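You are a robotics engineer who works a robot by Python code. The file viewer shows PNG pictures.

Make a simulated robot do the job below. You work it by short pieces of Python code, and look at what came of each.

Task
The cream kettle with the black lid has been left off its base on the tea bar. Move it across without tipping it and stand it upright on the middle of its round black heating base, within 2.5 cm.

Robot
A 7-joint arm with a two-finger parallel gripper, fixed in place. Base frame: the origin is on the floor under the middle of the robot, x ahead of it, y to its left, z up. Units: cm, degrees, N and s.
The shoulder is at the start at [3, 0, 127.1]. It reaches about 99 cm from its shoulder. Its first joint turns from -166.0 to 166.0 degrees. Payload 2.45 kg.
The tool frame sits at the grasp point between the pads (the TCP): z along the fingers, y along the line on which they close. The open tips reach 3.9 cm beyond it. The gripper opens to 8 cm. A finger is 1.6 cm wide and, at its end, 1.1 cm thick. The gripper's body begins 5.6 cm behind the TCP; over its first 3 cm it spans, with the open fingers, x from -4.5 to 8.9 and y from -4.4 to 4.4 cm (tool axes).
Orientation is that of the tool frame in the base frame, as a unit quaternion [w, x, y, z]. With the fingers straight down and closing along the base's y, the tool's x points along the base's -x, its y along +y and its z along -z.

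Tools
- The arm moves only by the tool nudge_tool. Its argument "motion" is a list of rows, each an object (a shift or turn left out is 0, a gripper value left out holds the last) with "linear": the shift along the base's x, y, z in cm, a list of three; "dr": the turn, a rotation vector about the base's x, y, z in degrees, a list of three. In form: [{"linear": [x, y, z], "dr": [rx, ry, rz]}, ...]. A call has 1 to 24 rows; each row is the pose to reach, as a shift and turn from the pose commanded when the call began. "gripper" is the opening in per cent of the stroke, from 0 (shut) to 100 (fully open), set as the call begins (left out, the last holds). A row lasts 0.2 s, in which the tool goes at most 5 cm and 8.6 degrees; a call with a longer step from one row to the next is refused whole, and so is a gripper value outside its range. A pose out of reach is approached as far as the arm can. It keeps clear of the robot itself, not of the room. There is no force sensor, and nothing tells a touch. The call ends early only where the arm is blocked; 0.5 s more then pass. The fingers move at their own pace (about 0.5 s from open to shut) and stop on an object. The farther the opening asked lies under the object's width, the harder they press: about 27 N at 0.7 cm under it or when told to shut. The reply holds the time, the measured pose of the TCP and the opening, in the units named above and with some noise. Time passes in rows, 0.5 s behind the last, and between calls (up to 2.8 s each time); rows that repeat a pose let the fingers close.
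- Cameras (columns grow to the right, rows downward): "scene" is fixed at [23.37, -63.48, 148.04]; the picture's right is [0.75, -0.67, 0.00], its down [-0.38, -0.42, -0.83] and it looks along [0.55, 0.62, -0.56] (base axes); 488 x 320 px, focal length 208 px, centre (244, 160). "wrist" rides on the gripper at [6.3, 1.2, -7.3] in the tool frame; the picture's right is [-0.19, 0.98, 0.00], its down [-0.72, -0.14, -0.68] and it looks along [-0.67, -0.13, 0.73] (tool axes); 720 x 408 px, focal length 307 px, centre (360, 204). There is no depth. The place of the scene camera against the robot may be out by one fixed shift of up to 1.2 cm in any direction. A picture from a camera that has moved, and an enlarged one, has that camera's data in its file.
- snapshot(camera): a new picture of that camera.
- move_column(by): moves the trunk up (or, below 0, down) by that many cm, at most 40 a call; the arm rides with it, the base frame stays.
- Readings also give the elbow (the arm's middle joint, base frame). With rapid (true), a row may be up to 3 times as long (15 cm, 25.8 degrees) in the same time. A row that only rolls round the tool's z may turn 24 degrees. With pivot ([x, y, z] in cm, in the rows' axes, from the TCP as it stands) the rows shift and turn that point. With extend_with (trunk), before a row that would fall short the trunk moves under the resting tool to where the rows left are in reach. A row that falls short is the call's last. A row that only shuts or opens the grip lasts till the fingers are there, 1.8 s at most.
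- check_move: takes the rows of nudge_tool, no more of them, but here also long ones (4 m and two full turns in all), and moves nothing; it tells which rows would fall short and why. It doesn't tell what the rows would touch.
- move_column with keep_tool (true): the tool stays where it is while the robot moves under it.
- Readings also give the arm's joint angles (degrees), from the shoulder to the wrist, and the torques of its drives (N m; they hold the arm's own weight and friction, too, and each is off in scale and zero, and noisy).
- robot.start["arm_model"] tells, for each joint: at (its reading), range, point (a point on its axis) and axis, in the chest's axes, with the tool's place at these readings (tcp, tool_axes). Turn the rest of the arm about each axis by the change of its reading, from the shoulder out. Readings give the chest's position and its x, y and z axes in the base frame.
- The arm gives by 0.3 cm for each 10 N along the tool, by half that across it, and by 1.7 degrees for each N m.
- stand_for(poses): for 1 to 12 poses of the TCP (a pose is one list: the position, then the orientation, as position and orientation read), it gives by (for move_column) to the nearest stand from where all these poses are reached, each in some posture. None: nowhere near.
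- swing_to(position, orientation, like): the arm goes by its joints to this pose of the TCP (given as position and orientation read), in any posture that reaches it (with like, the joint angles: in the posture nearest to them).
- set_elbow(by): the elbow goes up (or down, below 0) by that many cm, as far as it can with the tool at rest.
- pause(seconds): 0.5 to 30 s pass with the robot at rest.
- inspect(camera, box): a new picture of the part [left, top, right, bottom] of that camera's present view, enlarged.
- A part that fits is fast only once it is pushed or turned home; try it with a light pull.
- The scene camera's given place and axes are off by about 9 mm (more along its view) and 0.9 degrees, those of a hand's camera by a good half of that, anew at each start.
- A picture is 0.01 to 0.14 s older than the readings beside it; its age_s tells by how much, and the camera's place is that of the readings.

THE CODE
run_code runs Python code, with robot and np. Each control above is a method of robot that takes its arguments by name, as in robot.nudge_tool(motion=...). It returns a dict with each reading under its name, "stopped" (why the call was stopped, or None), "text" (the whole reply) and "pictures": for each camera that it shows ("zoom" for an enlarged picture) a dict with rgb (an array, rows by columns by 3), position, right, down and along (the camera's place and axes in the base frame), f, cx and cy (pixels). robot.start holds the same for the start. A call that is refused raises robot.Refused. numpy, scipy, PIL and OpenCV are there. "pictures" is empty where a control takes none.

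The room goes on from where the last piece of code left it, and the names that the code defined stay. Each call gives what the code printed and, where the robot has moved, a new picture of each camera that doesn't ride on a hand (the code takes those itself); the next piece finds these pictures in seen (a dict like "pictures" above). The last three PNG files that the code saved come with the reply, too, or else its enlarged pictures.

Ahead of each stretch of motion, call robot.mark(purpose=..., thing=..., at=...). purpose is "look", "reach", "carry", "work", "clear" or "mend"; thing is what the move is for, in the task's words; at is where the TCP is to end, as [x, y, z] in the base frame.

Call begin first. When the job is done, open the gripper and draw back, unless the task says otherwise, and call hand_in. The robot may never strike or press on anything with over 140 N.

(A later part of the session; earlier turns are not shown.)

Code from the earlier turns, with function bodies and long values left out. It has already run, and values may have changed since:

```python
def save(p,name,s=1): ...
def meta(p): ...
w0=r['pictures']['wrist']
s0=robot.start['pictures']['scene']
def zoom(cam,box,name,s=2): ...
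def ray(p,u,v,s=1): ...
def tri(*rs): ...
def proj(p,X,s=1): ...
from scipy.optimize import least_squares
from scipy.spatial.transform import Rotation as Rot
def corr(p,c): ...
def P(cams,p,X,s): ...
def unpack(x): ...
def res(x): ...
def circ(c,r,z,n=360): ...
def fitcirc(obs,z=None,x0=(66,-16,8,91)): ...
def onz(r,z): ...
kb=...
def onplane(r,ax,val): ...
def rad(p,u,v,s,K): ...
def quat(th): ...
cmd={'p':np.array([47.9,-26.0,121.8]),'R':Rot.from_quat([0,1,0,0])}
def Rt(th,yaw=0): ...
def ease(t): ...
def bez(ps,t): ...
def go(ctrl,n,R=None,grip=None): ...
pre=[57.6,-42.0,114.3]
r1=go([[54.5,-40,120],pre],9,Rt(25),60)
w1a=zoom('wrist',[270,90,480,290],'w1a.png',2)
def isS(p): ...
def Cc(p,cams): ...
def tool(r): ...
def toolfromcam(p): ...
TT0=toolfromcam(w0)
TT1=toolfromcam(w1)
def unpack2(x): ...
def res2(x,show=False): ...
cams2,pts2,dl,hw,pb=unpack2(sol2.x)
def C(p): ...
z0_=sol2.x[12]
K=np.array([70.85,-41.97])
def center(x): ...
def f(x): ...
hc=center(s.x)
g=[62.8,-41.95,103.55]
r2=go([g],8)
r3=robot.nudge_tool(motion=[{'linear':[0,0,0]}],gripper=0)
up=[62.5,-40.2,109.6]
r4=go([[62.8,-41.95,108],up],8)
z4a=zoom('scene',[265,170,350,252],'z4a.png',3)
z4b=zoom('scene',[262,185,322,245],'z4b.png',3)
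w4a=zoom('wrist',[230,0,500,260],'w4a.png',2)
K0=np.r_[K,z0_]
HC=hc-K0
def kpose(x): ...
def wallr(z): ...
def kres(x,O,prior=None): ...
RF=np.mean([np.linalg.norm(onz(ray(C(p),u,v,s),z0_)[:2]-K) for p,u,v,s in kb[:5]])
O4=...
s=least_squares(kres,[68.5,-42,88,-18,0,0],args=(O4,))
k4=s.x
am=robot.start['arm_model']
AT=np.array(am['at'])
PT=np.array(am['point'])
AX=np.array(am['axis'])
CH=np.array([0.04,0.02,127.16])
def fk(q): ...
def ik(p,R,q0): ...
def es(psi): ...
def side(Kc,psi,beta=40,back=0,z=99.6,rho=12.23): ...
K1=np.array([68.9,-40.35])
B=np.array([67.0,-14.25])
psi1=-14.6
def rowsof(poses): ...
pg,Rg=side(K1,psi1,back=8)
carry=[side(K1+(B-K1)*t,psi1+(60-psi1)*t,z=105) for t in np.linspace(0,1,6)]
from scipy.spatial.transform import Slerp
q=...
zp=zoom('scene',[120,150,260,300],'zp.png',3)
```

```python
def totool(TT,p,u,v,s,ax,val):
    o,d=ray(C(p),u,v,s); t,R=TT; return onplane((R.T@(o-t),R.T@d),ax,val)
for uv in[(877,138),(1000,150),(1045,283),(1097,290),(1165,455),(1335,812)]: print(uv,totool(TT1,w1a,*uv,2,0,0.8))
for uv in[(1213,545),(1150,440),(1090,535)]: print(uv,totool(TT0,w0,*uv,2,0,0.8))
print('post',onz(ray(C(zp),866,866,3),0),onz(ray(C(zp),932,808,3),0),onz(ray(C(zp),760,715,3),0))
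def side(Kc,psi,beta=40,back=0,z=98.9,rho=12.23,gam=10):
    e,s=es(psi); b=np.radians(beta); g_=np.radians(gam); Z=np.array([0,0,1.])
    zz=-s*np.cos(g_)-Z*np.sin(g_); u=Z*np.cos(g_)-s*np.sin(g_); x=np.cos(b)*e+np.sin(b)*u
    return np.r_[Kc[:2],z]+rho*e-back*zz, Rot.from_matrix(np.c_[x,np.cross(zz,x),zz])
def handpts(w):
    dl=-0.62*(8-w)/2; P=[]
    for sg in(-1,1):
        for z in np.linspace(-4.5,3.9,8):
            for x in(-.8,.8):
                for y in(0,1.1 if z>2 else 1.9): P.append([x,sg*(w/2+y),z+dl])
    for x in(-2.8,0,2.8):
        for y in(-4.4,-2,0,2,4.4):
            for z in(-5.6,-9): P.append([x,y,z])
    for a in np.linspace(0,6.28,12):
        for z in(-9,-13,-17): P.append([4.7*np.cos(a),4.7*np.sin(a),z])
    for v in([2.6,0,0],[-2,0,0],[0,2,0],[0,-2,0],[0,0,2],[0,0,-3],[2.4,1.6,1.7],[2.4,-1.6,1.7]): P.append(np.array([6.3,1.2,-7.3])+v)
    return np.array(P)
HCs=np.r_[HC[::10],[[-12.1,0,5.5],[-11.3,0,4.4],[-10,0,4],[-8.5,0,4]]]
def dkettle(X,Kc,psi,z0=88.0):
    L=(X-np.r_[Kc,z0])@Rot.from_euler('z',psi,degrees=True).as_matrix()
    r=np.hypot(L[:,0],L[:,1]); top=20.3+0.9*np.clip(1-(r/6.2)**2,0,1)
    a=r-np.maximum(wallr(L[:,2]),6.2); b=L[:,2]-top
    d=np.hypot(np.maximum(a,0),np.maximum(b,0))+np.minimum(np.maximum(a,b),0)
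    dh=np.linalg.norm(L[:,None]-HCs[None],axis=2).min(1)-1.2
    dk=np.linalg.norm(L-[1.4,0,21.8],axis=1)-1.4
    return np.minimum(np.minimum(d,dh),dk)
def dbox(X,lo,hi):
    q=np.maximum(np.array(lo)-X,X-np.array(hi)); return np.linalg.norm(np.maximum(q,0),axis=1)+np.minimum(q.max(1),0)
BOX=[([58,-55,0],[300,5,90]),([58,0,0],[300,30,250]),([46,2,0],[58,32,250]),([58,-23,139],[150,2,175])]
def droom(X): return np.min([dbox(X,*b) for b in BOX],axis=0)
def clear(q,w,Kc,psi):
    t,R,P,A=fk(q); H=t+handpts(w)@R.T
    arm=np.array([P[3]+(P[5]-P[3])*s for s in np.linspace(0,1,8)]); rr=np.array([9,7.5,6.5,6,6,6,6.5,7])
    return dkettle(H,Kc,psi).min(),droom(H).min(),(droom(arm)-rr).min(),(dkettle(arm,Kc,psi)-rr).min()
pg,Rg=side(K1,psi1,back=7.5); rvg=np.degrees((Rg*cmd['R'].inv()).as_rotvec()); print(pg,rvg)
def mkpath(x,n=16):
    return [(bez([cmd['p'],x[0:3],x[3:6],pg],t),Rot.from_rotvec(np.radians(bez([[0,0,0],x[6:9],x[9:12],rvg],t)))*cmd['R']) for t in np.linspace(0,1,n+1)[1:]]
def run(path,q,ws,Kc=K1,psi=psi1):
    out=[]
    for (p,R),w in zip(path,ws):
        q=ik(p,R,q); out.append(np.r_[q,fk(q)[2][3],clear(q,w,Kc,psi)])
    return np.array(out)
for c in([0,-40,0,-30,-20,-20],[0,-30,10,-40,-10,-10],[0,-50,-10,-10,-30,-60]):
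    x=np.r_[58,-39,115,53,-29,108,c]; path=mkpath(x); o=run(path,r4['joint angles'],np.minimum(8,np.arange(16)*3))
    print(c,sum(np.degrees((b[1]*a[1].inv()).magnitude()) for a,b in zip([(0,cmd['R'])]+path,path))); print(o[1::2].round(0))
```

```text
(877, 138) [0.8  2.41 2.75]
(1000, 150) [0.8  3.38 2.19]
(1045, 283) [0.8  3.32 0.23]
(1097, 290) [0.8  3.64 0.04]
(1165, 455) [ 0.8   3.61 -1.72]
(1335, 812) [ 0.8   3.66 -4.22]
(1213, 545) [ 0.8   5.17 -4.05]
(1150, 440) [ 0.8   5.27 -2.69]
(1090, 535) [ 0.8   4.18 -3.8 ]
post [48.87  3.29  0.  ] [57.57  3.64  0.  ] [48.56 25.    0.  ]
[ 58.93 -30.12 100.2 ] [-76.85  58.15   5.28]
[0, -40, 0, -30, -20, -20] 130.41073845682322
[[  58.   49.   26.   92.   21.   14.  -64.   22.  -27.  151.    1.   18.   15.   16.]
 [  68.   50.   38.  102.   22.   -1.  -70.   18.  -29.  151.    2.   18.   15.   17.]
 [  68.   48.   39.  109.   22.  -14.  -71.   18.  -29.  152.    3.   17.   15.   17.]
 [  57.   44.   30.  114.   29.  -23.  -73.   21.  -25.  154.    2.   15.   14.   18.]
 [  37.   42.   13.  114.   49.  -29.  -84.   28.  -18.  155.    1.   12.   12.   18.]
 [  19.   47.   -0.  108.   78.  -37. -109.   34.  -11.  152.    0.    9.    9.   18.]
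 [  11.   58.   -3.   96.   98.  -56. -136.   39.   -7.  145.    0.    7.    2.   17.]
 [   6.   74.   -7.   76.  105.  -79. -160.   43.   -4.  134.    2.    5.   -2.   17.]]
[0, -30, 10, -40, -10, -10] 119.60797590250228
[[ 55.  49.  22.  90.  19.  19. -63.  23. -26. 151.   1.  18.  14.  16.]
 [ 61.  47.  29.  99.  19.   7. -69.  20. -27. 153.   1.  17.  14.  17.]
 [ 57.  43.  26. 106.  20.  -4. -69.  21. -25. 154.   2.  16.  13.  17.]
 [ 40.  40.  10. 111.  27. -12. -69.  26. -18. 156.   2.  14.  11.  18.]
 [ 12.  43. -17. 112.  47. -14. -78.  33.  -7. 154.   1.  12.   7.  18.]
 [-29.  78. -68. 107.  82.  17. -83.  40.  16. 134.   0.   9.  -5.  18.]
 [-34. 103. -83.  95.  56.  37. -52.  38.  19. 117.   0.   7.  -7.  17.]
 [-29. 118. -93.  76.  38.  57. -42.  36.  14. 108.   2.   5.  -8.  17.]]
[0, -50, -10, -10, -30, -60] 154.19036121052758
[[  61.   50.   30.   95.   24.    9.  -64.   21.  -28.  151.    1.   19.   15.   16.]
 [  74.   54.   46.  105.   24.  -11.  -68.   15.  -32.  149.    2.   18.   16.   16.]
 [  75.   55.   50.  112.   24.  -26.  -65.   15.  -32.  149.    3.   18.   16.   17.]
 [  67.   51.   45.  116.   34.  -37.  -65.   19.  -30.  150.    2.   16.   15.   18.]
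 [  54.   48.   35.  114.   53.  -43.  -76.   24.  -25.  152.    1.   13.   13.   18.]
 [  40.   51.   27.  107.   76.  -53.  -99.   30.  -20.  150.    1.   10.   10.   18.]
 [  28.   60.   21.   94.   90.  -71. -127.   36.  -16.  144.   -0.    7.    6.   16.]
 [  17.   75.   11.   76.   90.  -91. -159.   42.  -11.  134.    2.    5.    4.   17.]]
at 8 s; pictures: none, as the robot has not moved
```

```python
def handpts(w):
    dl=-0.62*(8-w)/2; P=[]
    for sg in(-1,1):
        for z in np.linspace(-4.5,3.9,8):
            for x in(-.8,.8):
                for y in(0,1.1 if z>2 else 1.4): P.append([x,sg*(w/2+y),z+dl])
    for x in(-2.8,0,2.8):
        for y in(-4.4,-2,0,2,4.4):
            for z in(-5.6,-9): P.append([x,y,z])
    for a in np.linspace(0,6.28,12):
        for z in(-9,-13,-17): P.append([4.7*np.cos(a),4.7*np.sin(a),z])
    for v in([2.6,0,0],[-2,0,0],[0,2,0],[0,-2,0],[0,0,2],[0,0,-3],[2.4,1.6,1.7],[2.4,-1.6,1.7]): P.append(np.array([6.3,1.2,-7.3])+v)
    return np.array(P)
N=14; ws=np.r_[0,0,4,[8]*(N-3)]
need=np.r_[1.5,2.5,[3]*(N-4),2.5,0]
def ikf(p,R,q0,its=3):
    q=np.array(q0,float)
    for it in range(its):
        t,Rq,P,A=fk(q); e=np.r_[(p-t)/30,(R*Rot.from_matrix(Rq).inv()).as_rotvec()]
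        J=np.r_[np.cross(A,t-P).T/30,A.T]; q+=np.degrees(J.T@np.linalg.solve(J@J.T+1e-4*np.eye(6),e))
    return q
def cost(x):
    path=mkpath(x,N); q=np.array(r4['joint angles']); r=[]; pp,Rp=cmd['p'],cmd['R']
    for i,(p,R) in enumerate(path):
        q2=ikf(p,R,q,2); c=clear(q2,ws[i],K1,psi1)
        r+=list((q2-q)/25)+list((p-pp)/4)+[np.degrees((R*Rp.inv()).magnitude())/10,3*max(0,need[i]-c[0]),max(0,4-c[1]),max(0,5.5-c[2])]
        q=q2;pp,Rp=p,R
    r+=[0.5*max(0,-160-q[6])]
    return np.array(r)
import time; t_=time.time()
so=least_squares(cost,np.r_[56,-39,117,53,-25,108,0,-50,-10,-10,-30,-60],max_nfev=15,diff_step=None,x_scale=np.r_[[1]*6,[5]*6]); print(time.time()-t_,so.x,so.cost)
xo=so.x; path=mkpath(xo,40); o=run(path,r4['joint angles'],np.clip((np.arange(40)-5)*2,0,8))
print(sum(np.degrees((b[1]*a[1].inv()).magnitude()) for a,b in zip([(0,cmd['R'])]+path,path)))
print(np.c_[[p for p,R in path],o][1::3].round(1)); print(o[-1].round(1))
q=o[-1,:7]
for b in np.linspace(7.5,0,6):
    p,R=side(K1,psi1,back=b); q=ik(p,R,q); print(b,q.round(),np.round(clear(q,8,K1,psi1),1))
for t in np.linspace(0,1,7):
    Kc=K1+(B-K1)*t; ps=psi1+(55-psi1)*t; p,R=side(Kc,ps,z=104); q=ik(p,R,q); print(q.round(),fk(q)[2][3].round(),fk(q)[2][5].round(),np.round(clear(q,5,Kc,ps)[1:],1))
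for b in(0,4,8):
    p,R=side(B,55,z=100.3,back=b); q=ik(p,R,q); print(b,q.round(),fk(q)[2][5].round(),np.round(clear(q,8,B,55)[1:],1))
```

```text
5.372721195220947 [ 55.95 -38.64 116.41  51.6  -20.62 110.29  -5.07 -48.28  -4.98 -12.55 -19.64 -62.4 ] 21.534149789995766
148.51087422990676
[[  61.5  -39.8  110.5   51.    49.2   17.5   87.1   18.5   21.1  -57.2   24.8  -25.   150.9    1.3   18.2   13.1   15.5]
 [  60.2  -38.9  111.6   60.8   48.1   29.2   96.1   22.     8.4  -63.8   20.5  -27.4  151.7    2.8   17.9   14.6   16.4]
 [  58.9  -37.6  112.2   68.5   48.7   39.   103.7   22.5   -3.5  -65.7   17.2  -29.3  151.6    3.1   17.8   14.8   17.2]
 [  57.8  -36.1  112.5   71.7   48.8   43.9  110.    22.3  -14.2  -64.2   15.8  -29.9  151.7    3.4   17.5   14.7   18.1]
 [  56.8  -34.4  112.4   70.4   47.4   44.2  114.9   24.7  -23.1  -61.9   16.2  -29.   152.5    3.1   16.9   14.3   19.1]
 [  56.1  -32.7  112.    65.6   45.    41.4  118.1   30.9  -30.1  -61.3   18.1  -26.9  153.7    3.2   16.3   13.7   20.1]
 [  55.5  -31.   111.2   58.2   42.9   36.9  119.5   40.9  -35.1  -64.1   20.8  -24.2  154.8    3.6   15.9   13.    21. ]
 [  55.2  -29.5  110.2   49.8   42.    31.8  118.8   54.1  -39.1  -71.5   23.7  -21.3  155.1    4.2   15.4   12.    21.6]
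 [  55.1  -28.4  109.    42.1   43.1   27.8  115.8   68.6  -44.2  -83.3   26.7  -18.9  154.4    4.4   13.5   10.3   21.8]
 [  55.3  -27.6  107.4   35.9   46.6   25.3  110.7   81.2  -52.2  -97.5   29.8  -17.3  152.5    4.3   11.4    8.3   21.6]
 [  55.9  -27.4  105.7   30.5   52.1   23.1  103.4   89.7  -62.5 -112.3   33.3  -16.   149.3    3.7    9.4    5.4   20.2]
 [  56.7  -27.8  103.8   25.2   59.4   19.9   94.2   93.9  -73.9 -128.    36.9  -14.4  144.7    2.6    7.4    3.9   18.5]
 [  57.9  -28.9  101.7   19.9   68.2   15.    83.6   93.5  -84.7 -145.7   40.1  -12.3  138.7    1.8    6.1    3.4   17.4]]
[  16.6   74.8   10.5   76.4   90.6  -90.4 -158.9   41.7  -10.8  134.1    2.2    5.7    3.7   16.7]
7.5 [  17.   75.   10.   76.   91.  -90. -159.] [ 2.2  5.7  3.7 16.7]
6.0 [  18.   75.   10.   76.   90.  -89. -159.] [ 1.2  5.6  5.1 15.4]
4.5 [  19.   75.    9.   76.   89.  -88. -159.] [ 0.7  5.6  6.  14. ]
3.0 [  20.   75.    9.   76.   88.  -87. -159.] [ 0.7  5.3  5.9 12.6]
1.5 [  21.   76.    8.   76.   88.  -86. -159.] [ 0.8  5.   5.7 11.3]
0.0 [  22.   76.    8.   75.   87.  -85. -159.] [ 0.7  4.8  5.4 10. ]
[  22.   70.    8.   80.   87.  -86. -161.] [ 40. -14. 138.] [ 62. -18. 108.] [ 9.9  8.4 10.3]
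[  20.   66.    6.   92.   78.  -80. -154.] [ 39. -13. 140.] [ 57. -15. 108.] [10.1  7.5 10.3]
[  19.   63.    5.  101.   67.  -77. -147.] [ 39. -12. 142.] [ 53. -14. 108.] [10.5  6.6 10.3]
[  18.   61.    3.  108.   56.  -76. -140.] [ 39. -11. 144.] [ 50. -13. 108.] [10.5  6.  10.3]
[  17.   60.    1.  113.   43.  -76. -135.] [ 38. -11. 144.] [ 47. -12. 108.] [10.3  5.6 10.3]
[  16.   59.   -1.  117.   31.  -76. -132.] [ 38. -10. 145.] [ 45. -12. 108.] [10.3  5.4 10.3]
[  16.   59.   -2.  118.   18.  -77. -129.] [ 38. -10. 145.] [ 44. -13. 108.] [10.3  5.2 10.3]
0 [  16.   64.   -2.  115.   18.  -79. -128.] [ 44. -13. 104.] [ 5.3  4.9 10.2]
4 [  15.   63.   -1.  122.   19.  -84. -127.] [ 40. -11. 105.] [ 6.   4.3 13.7]
8 [  14.   62.   -0.  128.   21.  -89. -126.] [ 37.  -8. 105.] [ 7.5  3.6 17.3]
at 8 s; pictures: none, as the robot has not moved
```

```python
zsh=zoom('scene',[150,0,300,100],'zsh.png',3)
```

```text
zsh.png {'position': array([ 23.37, -63.48, 148.04]), 'right': array([ 0.75, -0.67,  0.  ]), 'down': array([-0.38, -0.42, -0.83]), 'along': array([ 0.55,  0.62, -0.56]), 'f': 666.0, 'cx': 304.8, 'cy': 512.0, 'age_s': 0.102}
at 8 s; pictures: zsh.png
```

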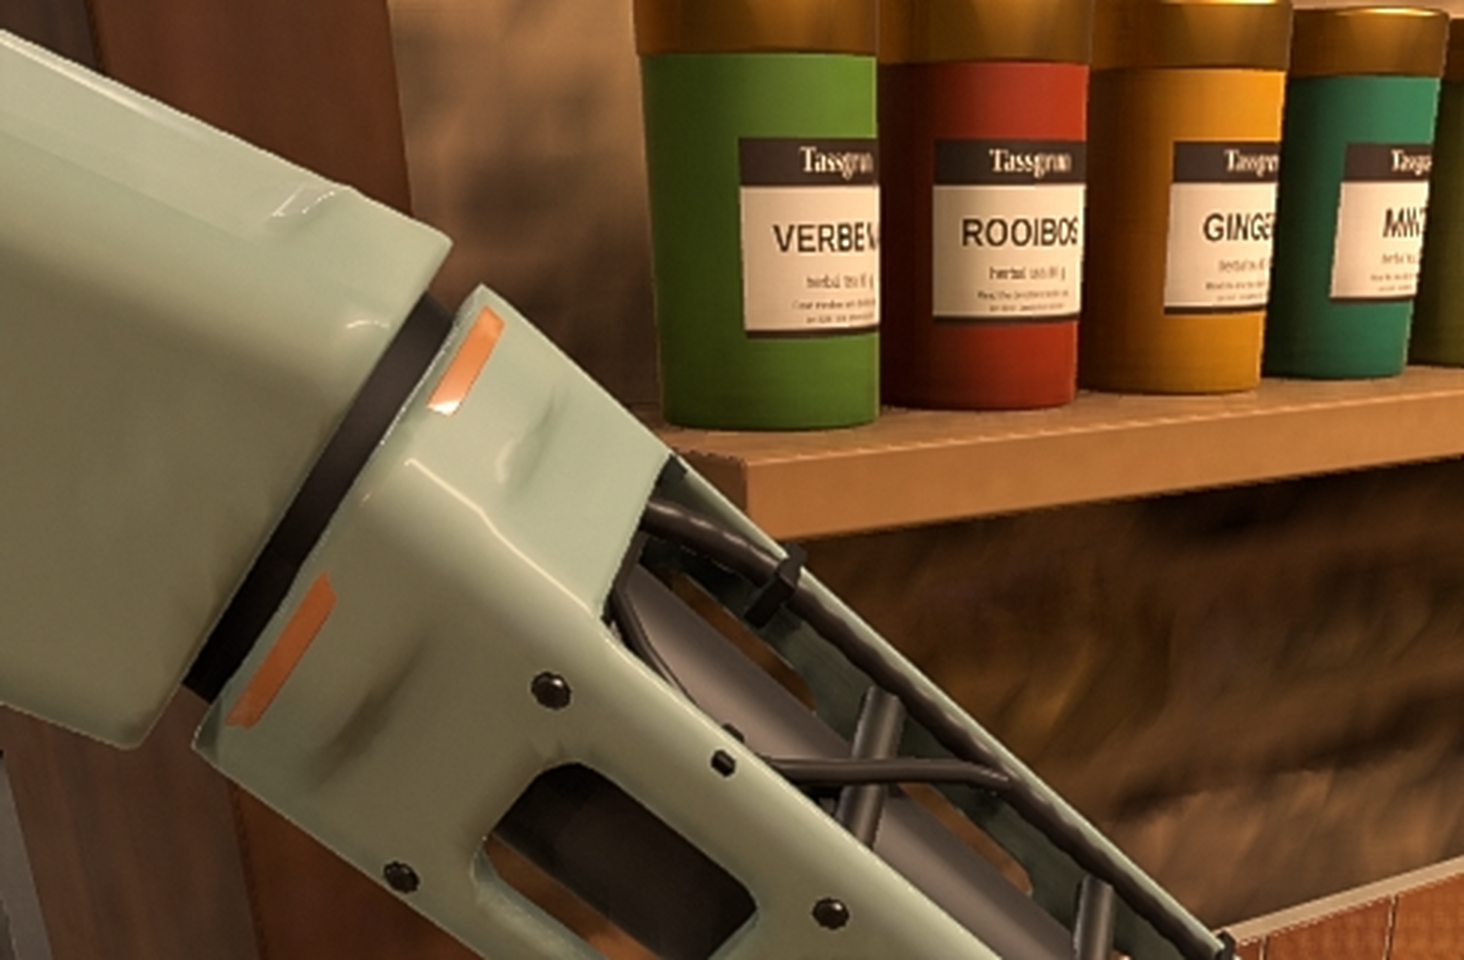

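```python
bk=onplane(ray(C(s0),203,45),1,3); print(bk,onplane(ray(C(zsh),748,462,3),0,bk[0]),onplane(ray(C(zsh),748,462,3),1,-20))
def retime(dense,n,ramp=0.25):
    ps=[(cmd['p'],cmd['R'])]+dense
    ds=[np.hypot(np.linalg.norm(b[0]-a[0])/4,np.degrees((b[1]*a[1].inv()).magnitude())/8) for a,b in zip(ps,ps[1:])]
    S=np.r_[0,np.cumsum(ds)]; S/=S[-1]
    tm=(np.arange(n)+.5)/n; v=np.minimum(1,np.minimum(tm,1-tm)/ramp); v=np.sin(v*np.pi/2); c=np.cumsum(v)/v.sum()
    return [ps[int(np.argmin(abs(S-k)))] for k in c]
def steps(path):
    ps=[(cmd['p'],cmd['R'])]+path
    return np.array([(np.linalg.norm(b[0]-a[0]),np.degrees((b[1]*a[1].inv()).magnitude())) for a,b in zip(ps,ps[1:])]).T
path5=retime(mkpath(xo,1000),22,0.2); print(steps(path5).round(1)); print(robot.check_move(motion=rowsof(path5))['text'])
# fingers opening (worst case: at once) against the kettle
o=run(path5,r4['joint angles'],[8]*22); print(o[:8,10]); o=run(path5,r4['joint angles'],[0]*22); print(o[:8,10])
```

```text
[ 61.04   3.   141.16] [ 61.04  -9.52 141.35] [ 53.36 -20.   142.82]
[[0.3 0.8 1.3 1.8 2.2 2.5 2.4 2.  1.7 1.4 1.2 1.1 1.  1.  1.  1.  1.  1.  1.  0.8 0.5 0.2]
 [1.4 4.  6.1 7.1 7.2 6.8 7.  7.4 7.7 8.1 8.1 8.3 8.1 8.2 8.3 8.4 8.2 8.1 8.  6.3 4.1 1.4]]
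every row is in reach
[-0.56 -0.35  0.23  1.6   3.03  3.13  3.22  3.75]
[0.33 1.03 2.12 3.21 4.01 4.74 5.67 6.53]
at 8 s; pictures: scene
```

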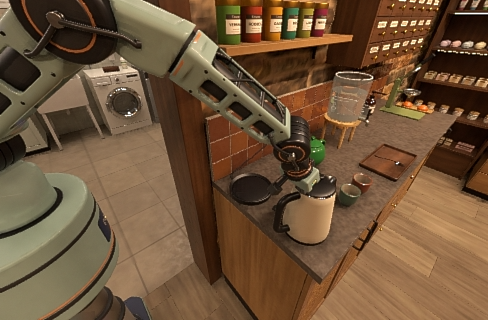

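```python
def follow(path,grip=None):
    kw={} if grip is None else {'gripper':grip}
    r=robot.nudge_tool(motion=rowsof(path),**kw); cmd['p'],cmd['R']=np.array(path[-1][0]),path[-1][1]; print(r['text']); return r
dense=mkpath(xo,1000); k=135
robot.mark(purpose='mend',thing='cream kettle',at=[float(v) for v in pg])
pa=retime(dense[:k],5,0.35); print(steps(pa).round(1)); r5a=follow(pa)
pb_=retime(dense[k:],20,0.2); print(steps(pb_).round(1)); assert steps(pb_)[1].max()<8.6 and r5a['stopped'] is None
r5=follow(pb_,100)
w5=robot.snapshot(camera='wrist')['pictures']['wrist']; save(w5,'w5.png',2); print(meta(w5))
z5=zoom('scene',[230,150,360,255],'z5.png',3)
```

```text
[[0.4 0.9 1.  1.  0.5]
 [1.9 4.2 4.4 4.1 1.8]]
t: 10.6
position: [60.11, -38.9, 111.5]
orientation: [0.346, 0.032, 0.937, -0.027]
grip_width: 0.02
joint angles: [62.3, 48.2, 31.1, 97.3, 21.6, 6.7, -63.9]
joint torques: [0.86, -24.27, 6.0, -9.22, 0.3, -0.36, 0.07]
elbow: [19.82, -27.64, 151.44]
joints allow a turn about the tool's z of: [280.0, -190.0]
trunk travel left (down, up): [-30.0, 24.0]
chest position: [0.05, 0.02, 127.16]
chest axes: [[1.0, 0.0001, -0.0004], [-0.0001, 1.0, 0.0001], [0.0004, -0.0001, 1.0]]
[[0.4 1.1 1.9 2.4 2.3 1.9 1.6 1.3 1.1 1.  1.  0.9 0.9 0.9 1.  1.  1.  0.9 0.6 0.2]
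 [1.4 3.9 5.7 6.5 6.8 7.3 7.6 7.8 8.  8.  8.1 8.  8.  7.9 8.2 8.1 7.9 6.7 4.5 1.4]]
t: 14.9
position: [58.93, -29.98, 100.09]
orientation: [-0.297, -0.17, 0.746, -0.571]
grip_width: 7.96
joint angles: [16.0, 74.6, 9.6, 76.7, 91.4, -89.9, -158.9]
joint torques: [1.08, -28.32, 0.89, -7.26, -0.54, -1.19, 0.04]
elbow: [41.56, -10.39, 134.24]
joints allow a turn about the tool's z of: [330.0, -10.0]
trunk travel left (down, up): [-30.0, 24.0]
chest position: [0.04, 0.06, 127.01]
chest axes: [[1.0, 0.0001, -0.0005], [-0.0001, 1.0, -0.0001], [0.0005, 0.0001, 1.0]]
{'position': array([ 55.06, -22.1 , 104.44]), 'right': array([-0.43,  0.27, -0.86]), 'down': array([ 0.8 ,  0.55, -0.23]), 'along': array([ 0.41, -0.79, -0.45]), 'f': 307.1, 'cx': 360.0, 'cy': 204.0, 'age_s': 0.026}
z5.png {'position': array([ 23.37, -63.48, 148.04]), 'right': array([ 0.75, -0.67,  0.  ]), 'down': array([-0.38, -0.42, -0.83]), 'along': array([ 0.55,  0.62, -0.56]), 'f': 634.3, 'cx': 88.6, 'cy': 30.5, 'age_s': 0.067}
at 15 s; pictures: scene, w5.png, z5.png
```

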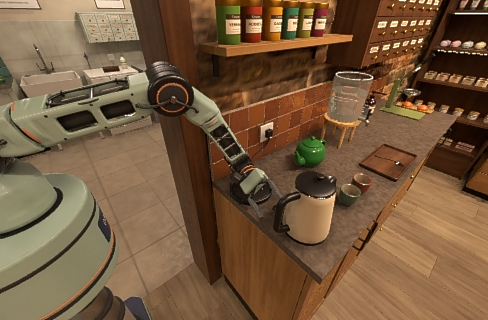

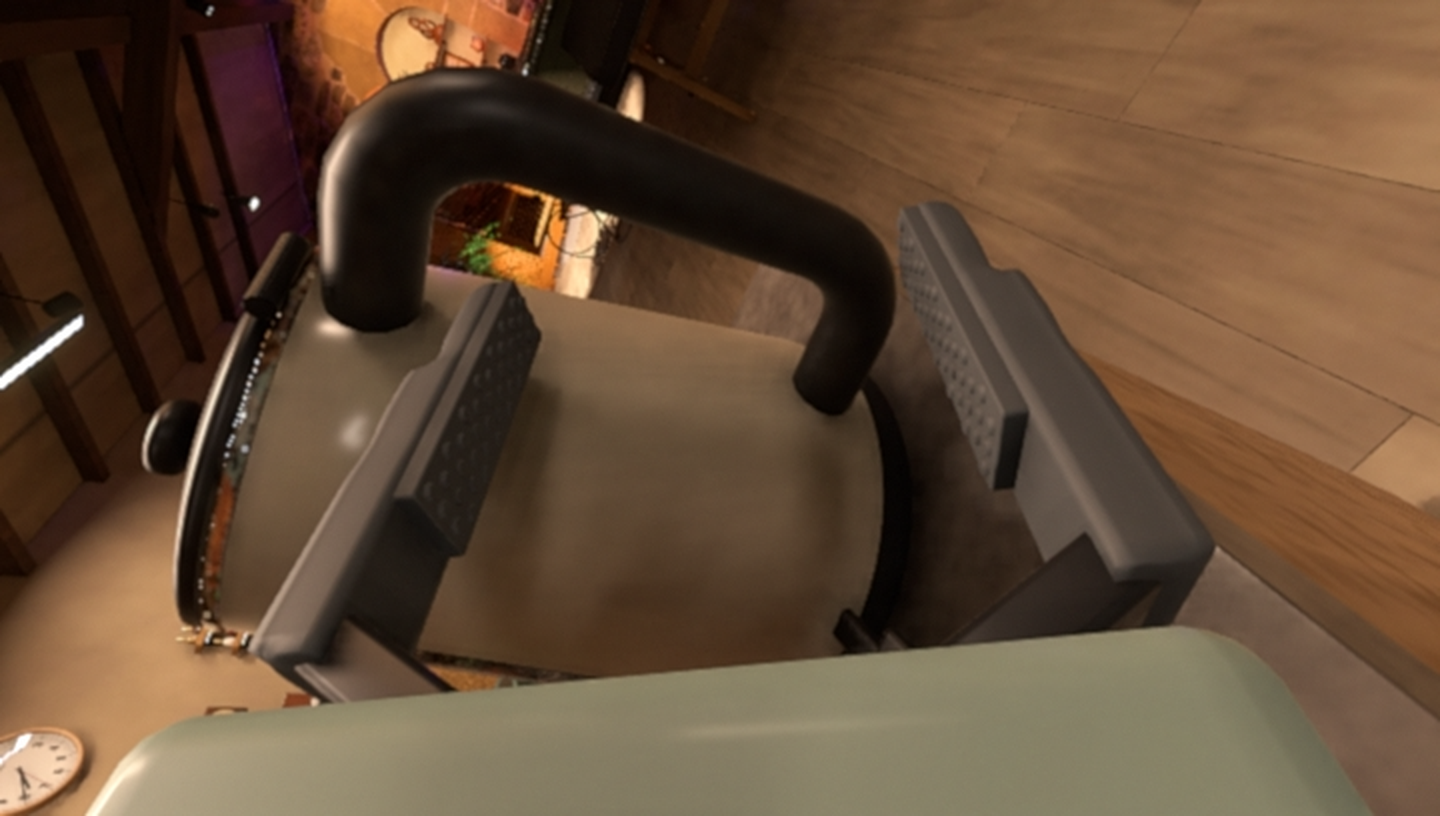

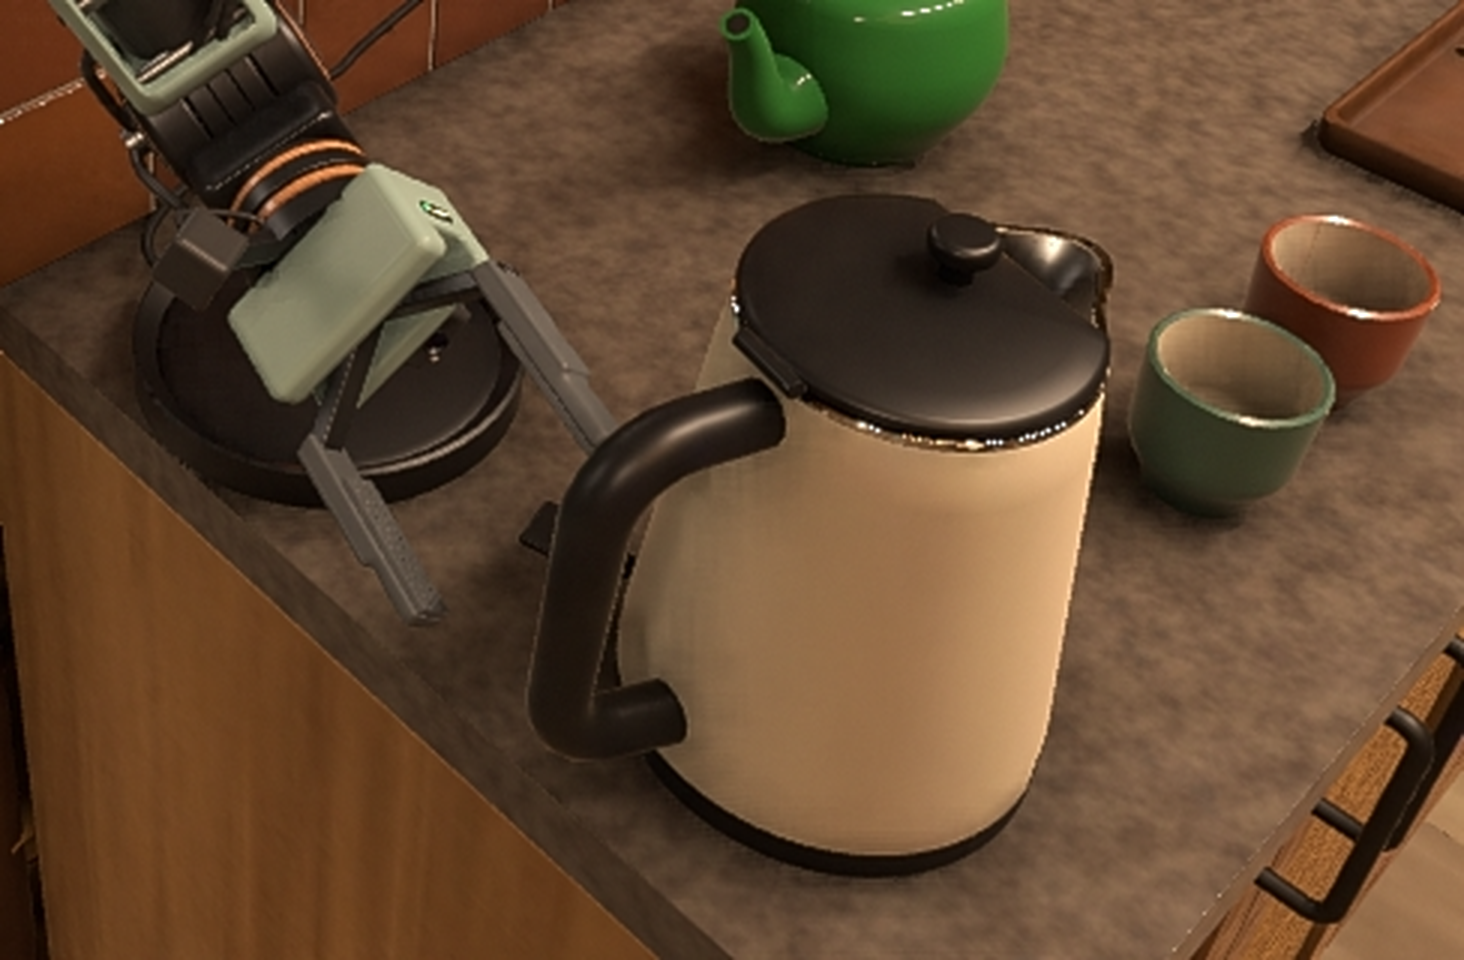

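```python
Rk=Rot.from_euler('z',psi1,degrees=True).as_matrix(); tk=np.r_[K1,0]
def hplane(p,u,v,s,Kc=K1,psi=psi1):
    Rk=Rot.from_euler('z',psi,degrees=True).as_matrix(); o,d=ray(C(p),u,v,s); X=onplane((Rk.T@(o-np.r_[Kc,0]),Rk.T@d),1,0); return np.array([-X[0],X[2]])
for a,b in[((540,82),(520,184)),((620,116),(590,207)),((720,159),(690,238)),((810,199),(780,270)),((320,200),(433,215)),((322,290),(425,290))]:
    A,Bq=hplane(w5,*a,2),hplane(w5,*b,2); print(A,Bq,(A+Bq)/2,np.linalg.norm(A-Bq))
O5={'handle':[(w5,u,v,2) for u,v in[(540,82),(520,184),(620,116),(590,207),(720,159),(690,238),(810,199),(780,270),(320,200),(433,215),(322,290),(425,290),(400,80),(345,120),(455,190)]]+O4['handle'],
'wall':O4['wall']+[(w5,u,v,2) for u,v in[(440,267),(590,300),(790,340)]],'foot':O4['foot']+[(w5,u,v,2) for u,v in[(885,400),(912,480),(905,560)]],'rim':O4['rim'],
'pts':[('h1',(z5,738,338,3)),('h2',(z5,798,388,3)),('h1',(w5,257,305,2)),('h2',(w5,294,241,2)),('knob',(z5,965,232,3)),('knob',(w5,151,442,2))]}
s=least_squares(kres,k4,args=(O5,)); print(s.x,s.fun)
print(toolfromcam(w5)[0],pg,np.degrees((Rot.from_matrix(toolfromcam(w5)[1])*Rg.inv()).as_rotvec()))
TT5=toolfromcam(w5)
for v in([0.7,4,3.9],[-0.7,4,3.9],[0.7,4,-1.93]): print(proj(C(z5),TT5[0]+TT5[1]@np.array(v),3))
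```

```text
[ 13.25 103.33] [ 10.86 103.07] [ 12.06 103.2 ] 2.4064106136862335
[ 13.33 101.55] [ 10.98 101.37] [ 12.15 101.46] 2.3624235207751405
[13.43 99.01] [11.21 98.69] [12.32 98.85] 2.2462579075678653
[13.51 96.33] [11.34 95.85] [12.42 96.09] 2.2277289027228924
[  8.62 106.99] [  9.25 104.68] [  8.94 105.83] 2.3880382373656657
[  6.01 106.72] [  6.97 104.44] [  6.49 105.58] 2.4756333072578354
[ 68.93 -40.39  88.07 -14.42  -0.41  -0.18] [-0.11  0.02 -0.17  0.04 -0.05 -0.17  0.03 -0.29 -0.13  0.09 -0.06  0.13 -0.03  0.01  0.05  0.   -0.01 -0.05 -0.   -0.06  0.12  0.17 -0.04 -0.01
  0.    0.04 -0.07 -0.24  0.05  0.06  0.01 -0.01 -0.03 -0.01  0.03  0.14  0.07  0.03 -0.04  0.04 -0.08 -0.02 -0.02 -0.12 -0.13  0.02 -0.09  0.03
  0.04  0.03 -0.07 -0.08  0.04  0.08 -0.07 -0.01 -0.19 -0.06  0.06  0.    0.01  0.01  0.02  0.08  0.08  0.09 -0.15 -0.04  0.05  0.02 -0.11  0.05
  0.03 -0.05  0.1  -0.11  0.01 -0.14 -0.11  0.2 ]
[ 58.8  -29.94 100.06] [ 58.93 -30.12 100.2 ] [0.05 0.14 0.05]
[[425.15 608.86]]
[[448.38 612.01]]
[[347.65 477.5 ]]
at 15 s; pictures: none, as the robot has not moved
```

```python
ZG=99.45
pG,RG_=side(K1,psi1,z=ZG,rho=12.25)
robot.mark(purpose='mend',thing='cream kettle',at=[float(v) for v in pG])
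r6=go([side(K1,psi1,z=ZG,rho=12.25,back=4.5)[0],pG],7)
w6=robot.snapshot(camera='wrist')['pictures']['wrist']; save(w6,'w6.png',2)
z6=zoom('scene',[250,165,350,250],'z6.png',3)
```

```text
t: 16.7
position: [56.84, -37.3, 99.47]
orientation: [-0.296, -0.169, 0.747, -0.571]
grip_width: 7.96
joint angles: [21.7, 74.5, 7.5, 77.1, 86.9, -85.1, -159.3]
joint torques: [1.22, -28.53, 0.81, -7.6, -0.51, -1.1, -0.05]
elbow: [40.63, -14.31, 133.86]
joints allow a turn about the tool's z of: [330.0, -10.0]
trunk travel left (down, up): [-30.0, 24.0]
chest position: [0.06, -0.14, 126.8]
chest axes: [[1.0, 0.0001, -0.0003], [-0.0001, 1.0, 0.0002], [0.0003, -0.0002, 1.0]]
z6.png {'position': array([ 23.37, -63.48, 148.04]), 'right': array([ 0.75, -0.67,  0.  ]), 'down': array([-0.38, -0.42, -0.83]), 'along': array([ 0.55,  0.62, -0.56]), 'f': 783.6, 'cx': 33.2, 'cy': -18.8, 'age_s': 0.088}
at 17 s; pictures: scene, w6.png, z6.png
```

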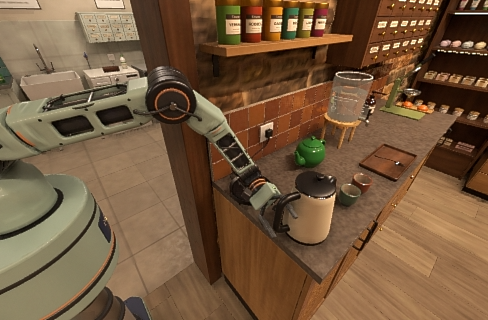

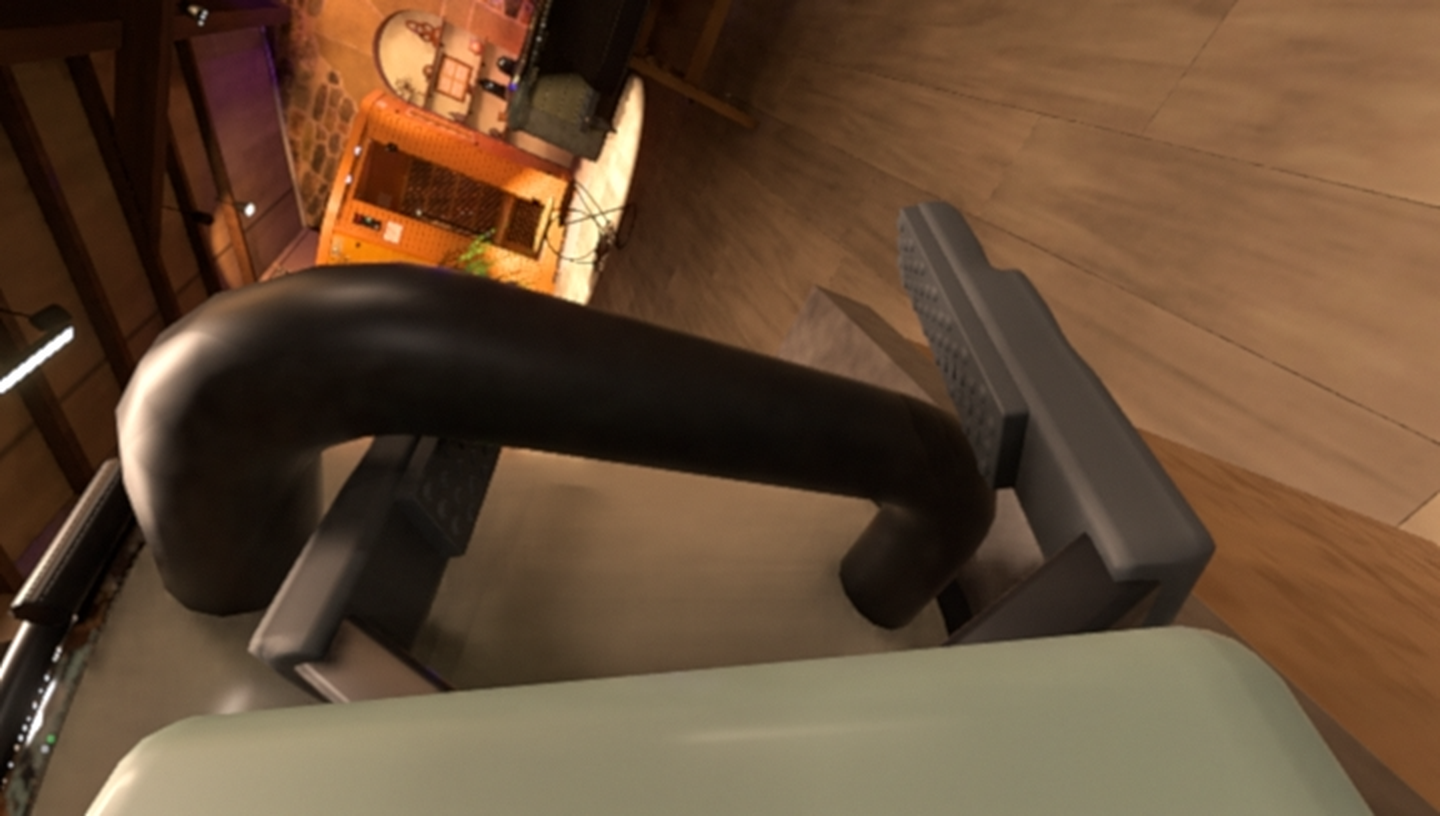

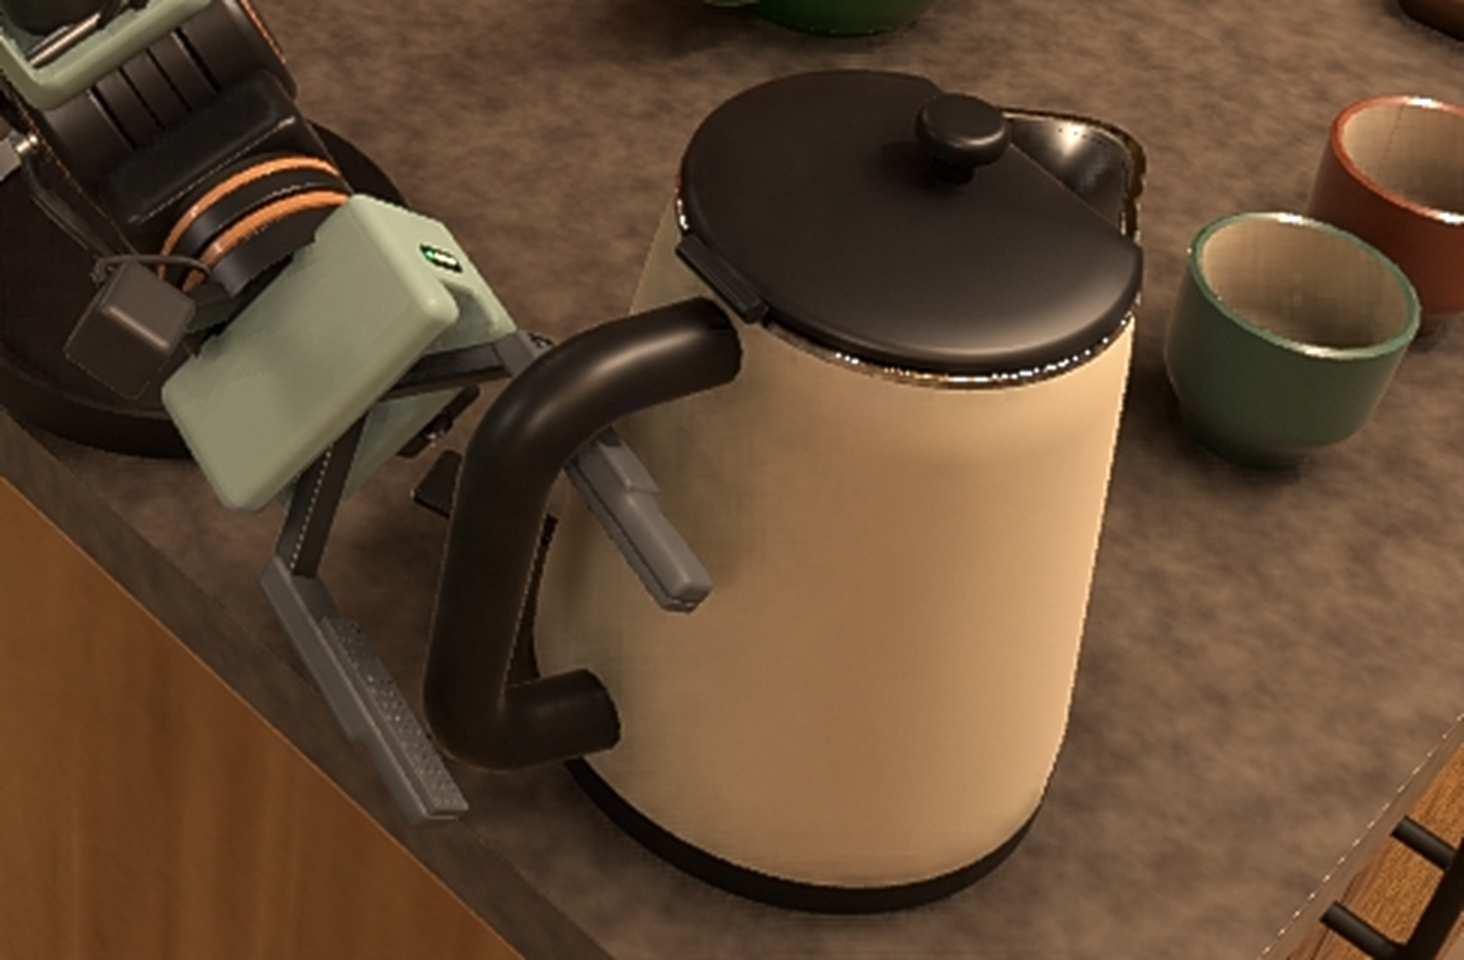

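```python
robot.mark(purpose='mend',thing='cream kettle',at=[float(v) for v in pG])
r7=robot.nudge_tool(motion=[{'linear':[0,0,0]}],gripper=62); print(r7['text'])
w7=robot.snapshot(camera='wrist')['pictures']['wrist']; save(w7,'w7.png',2)
z7=zoom('scene',[250,165,350,250],'z7.png',3)
```

```text
t: 17.5
position: [56.93, -37.31, 99.56]
orientation: [-0.302, -0.175, 0.746, -0.567]
grip_width: 5.66
joint angles: [21.8, 74.5, 7.5, 77.0, 87.1, -85.2, -160.6]
joint torques: [0.06, -29.8, 1.92, -8.71, -0.61, -1.17, 0.85]
elbow: [40.63, -14.31, 133.86]
joints allow a turn about the tool's z of: [330.0, -10.0]
trunk travel left (down, up): [-30.0, 24.0]
chest position: [0.05, -0.13, 126.8]
chest axes: [[1.0, 0.0001, -0.0003], [-0.0001, 1.0, 0.0002], [0.0003, -0.0002, 1.0]]
z7.png {'position': array([ 23.37, -63.48, 148.04]), 'right': array([ 0.75, -0.67,  0.  ]), 'down': array([-0.38, -0.42, -0.83]), 'along': array([ 0.55,  0.62, -0.56]), 'f': 783.6, 'cx': 33.2, 'cy': -18.8, 'age_s': 0.09}
at 17 s; pictures: scene, w7.png, z7.png
```

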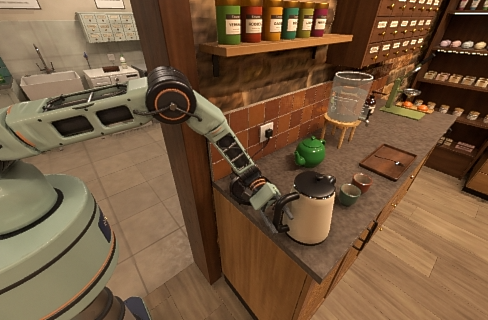

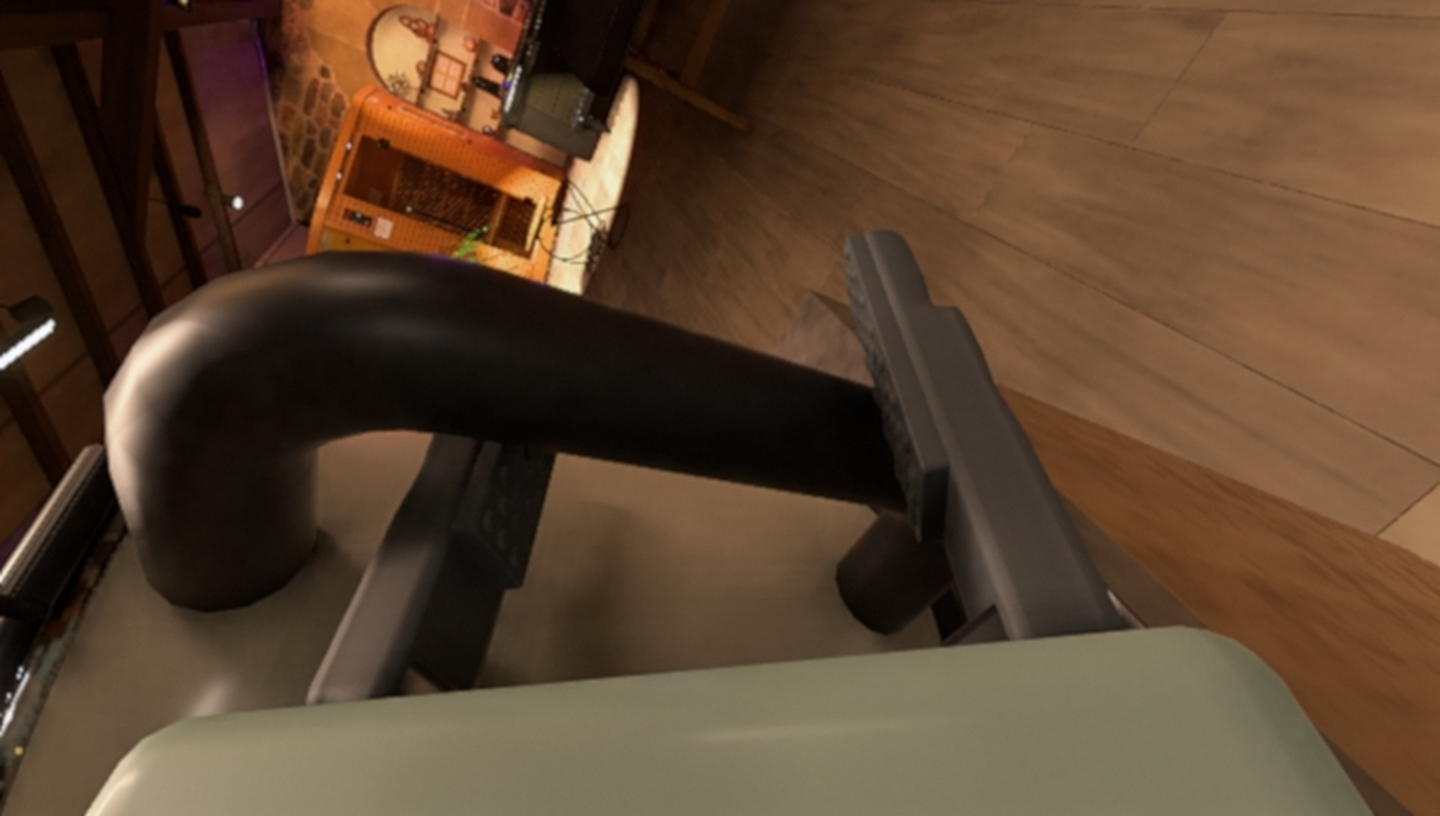

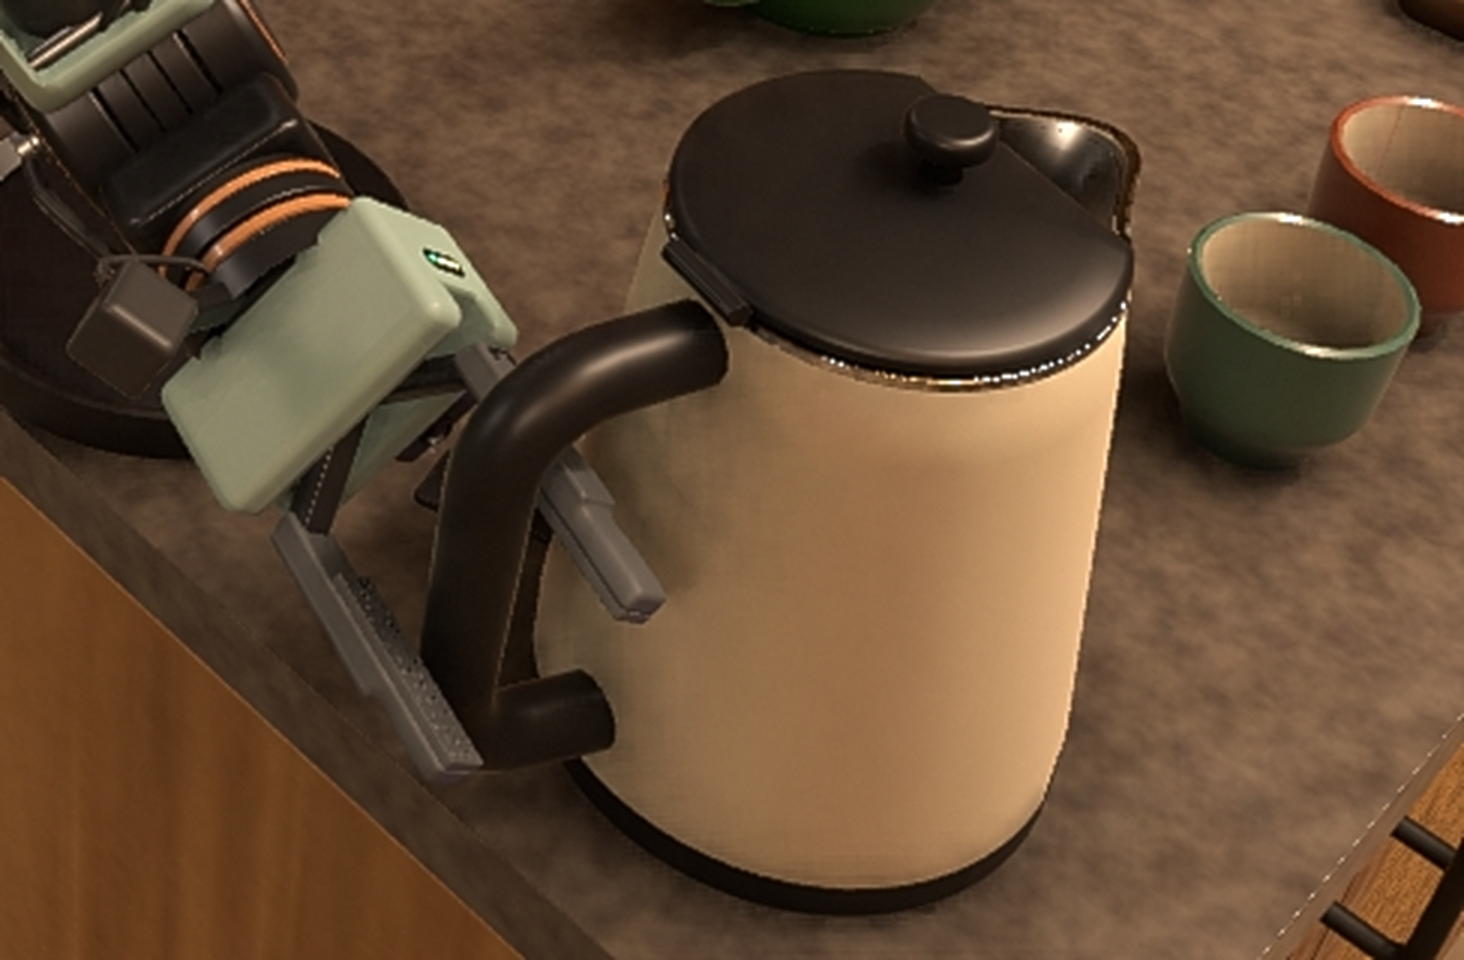

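```python
up2=pG+[0,0,5.0]
robot.mark(purpose='carry',thing='cream kettle',at=[float(v) for v in up2])
r8=go([up2],8)
w8=robot.snapshot(camera='wrist')['pictures']['wrist']; save(w8,'w8.png',2)
z8=zoom('scene',[245,150,355,250],'z8.png',3)
```

```text
t: 19.6
position: [56.84, -37.3, 104.3]
orientation: [-0.296, -0.171, 0.747, -0.571]
grip_width: 5.5
joint angles: [21.9, 68.3, 7.6, 81.6, 87.6, -85.1, -161.2]
joint torques: [1.82, -38.72, -0.81, -12.34, -1.97, -3.22, 1.56]
elbow: [39.48, -14.04, 138.32]
joints allow a turn about the tool's z of: [330.0, -10.0]
trunk travel left (down, up): [-30.0, 24.0]
chest position: [0.12, -0.01, 126.87]
chest axes: [[1.0, 0.0001, -0.0013], [-0.0001, 1.0, 0.0006], [0.0013, -0.0006, 1.0]]
z8.png {'position': array([ 23.37, -63.48, 148.04]), 'right': array([ 0.75, -0.67,  0.  ]), 'down': array([-0.38, -0.42, -0.83]), 'along': array([ 0.55,  0.62, -0.56]), 'f': 666.0, 'cx': 64.8, 'cy': 32.0, 'age_s': 0.061}
at 20 s; pictures: scene, w8.png, z8.png
```

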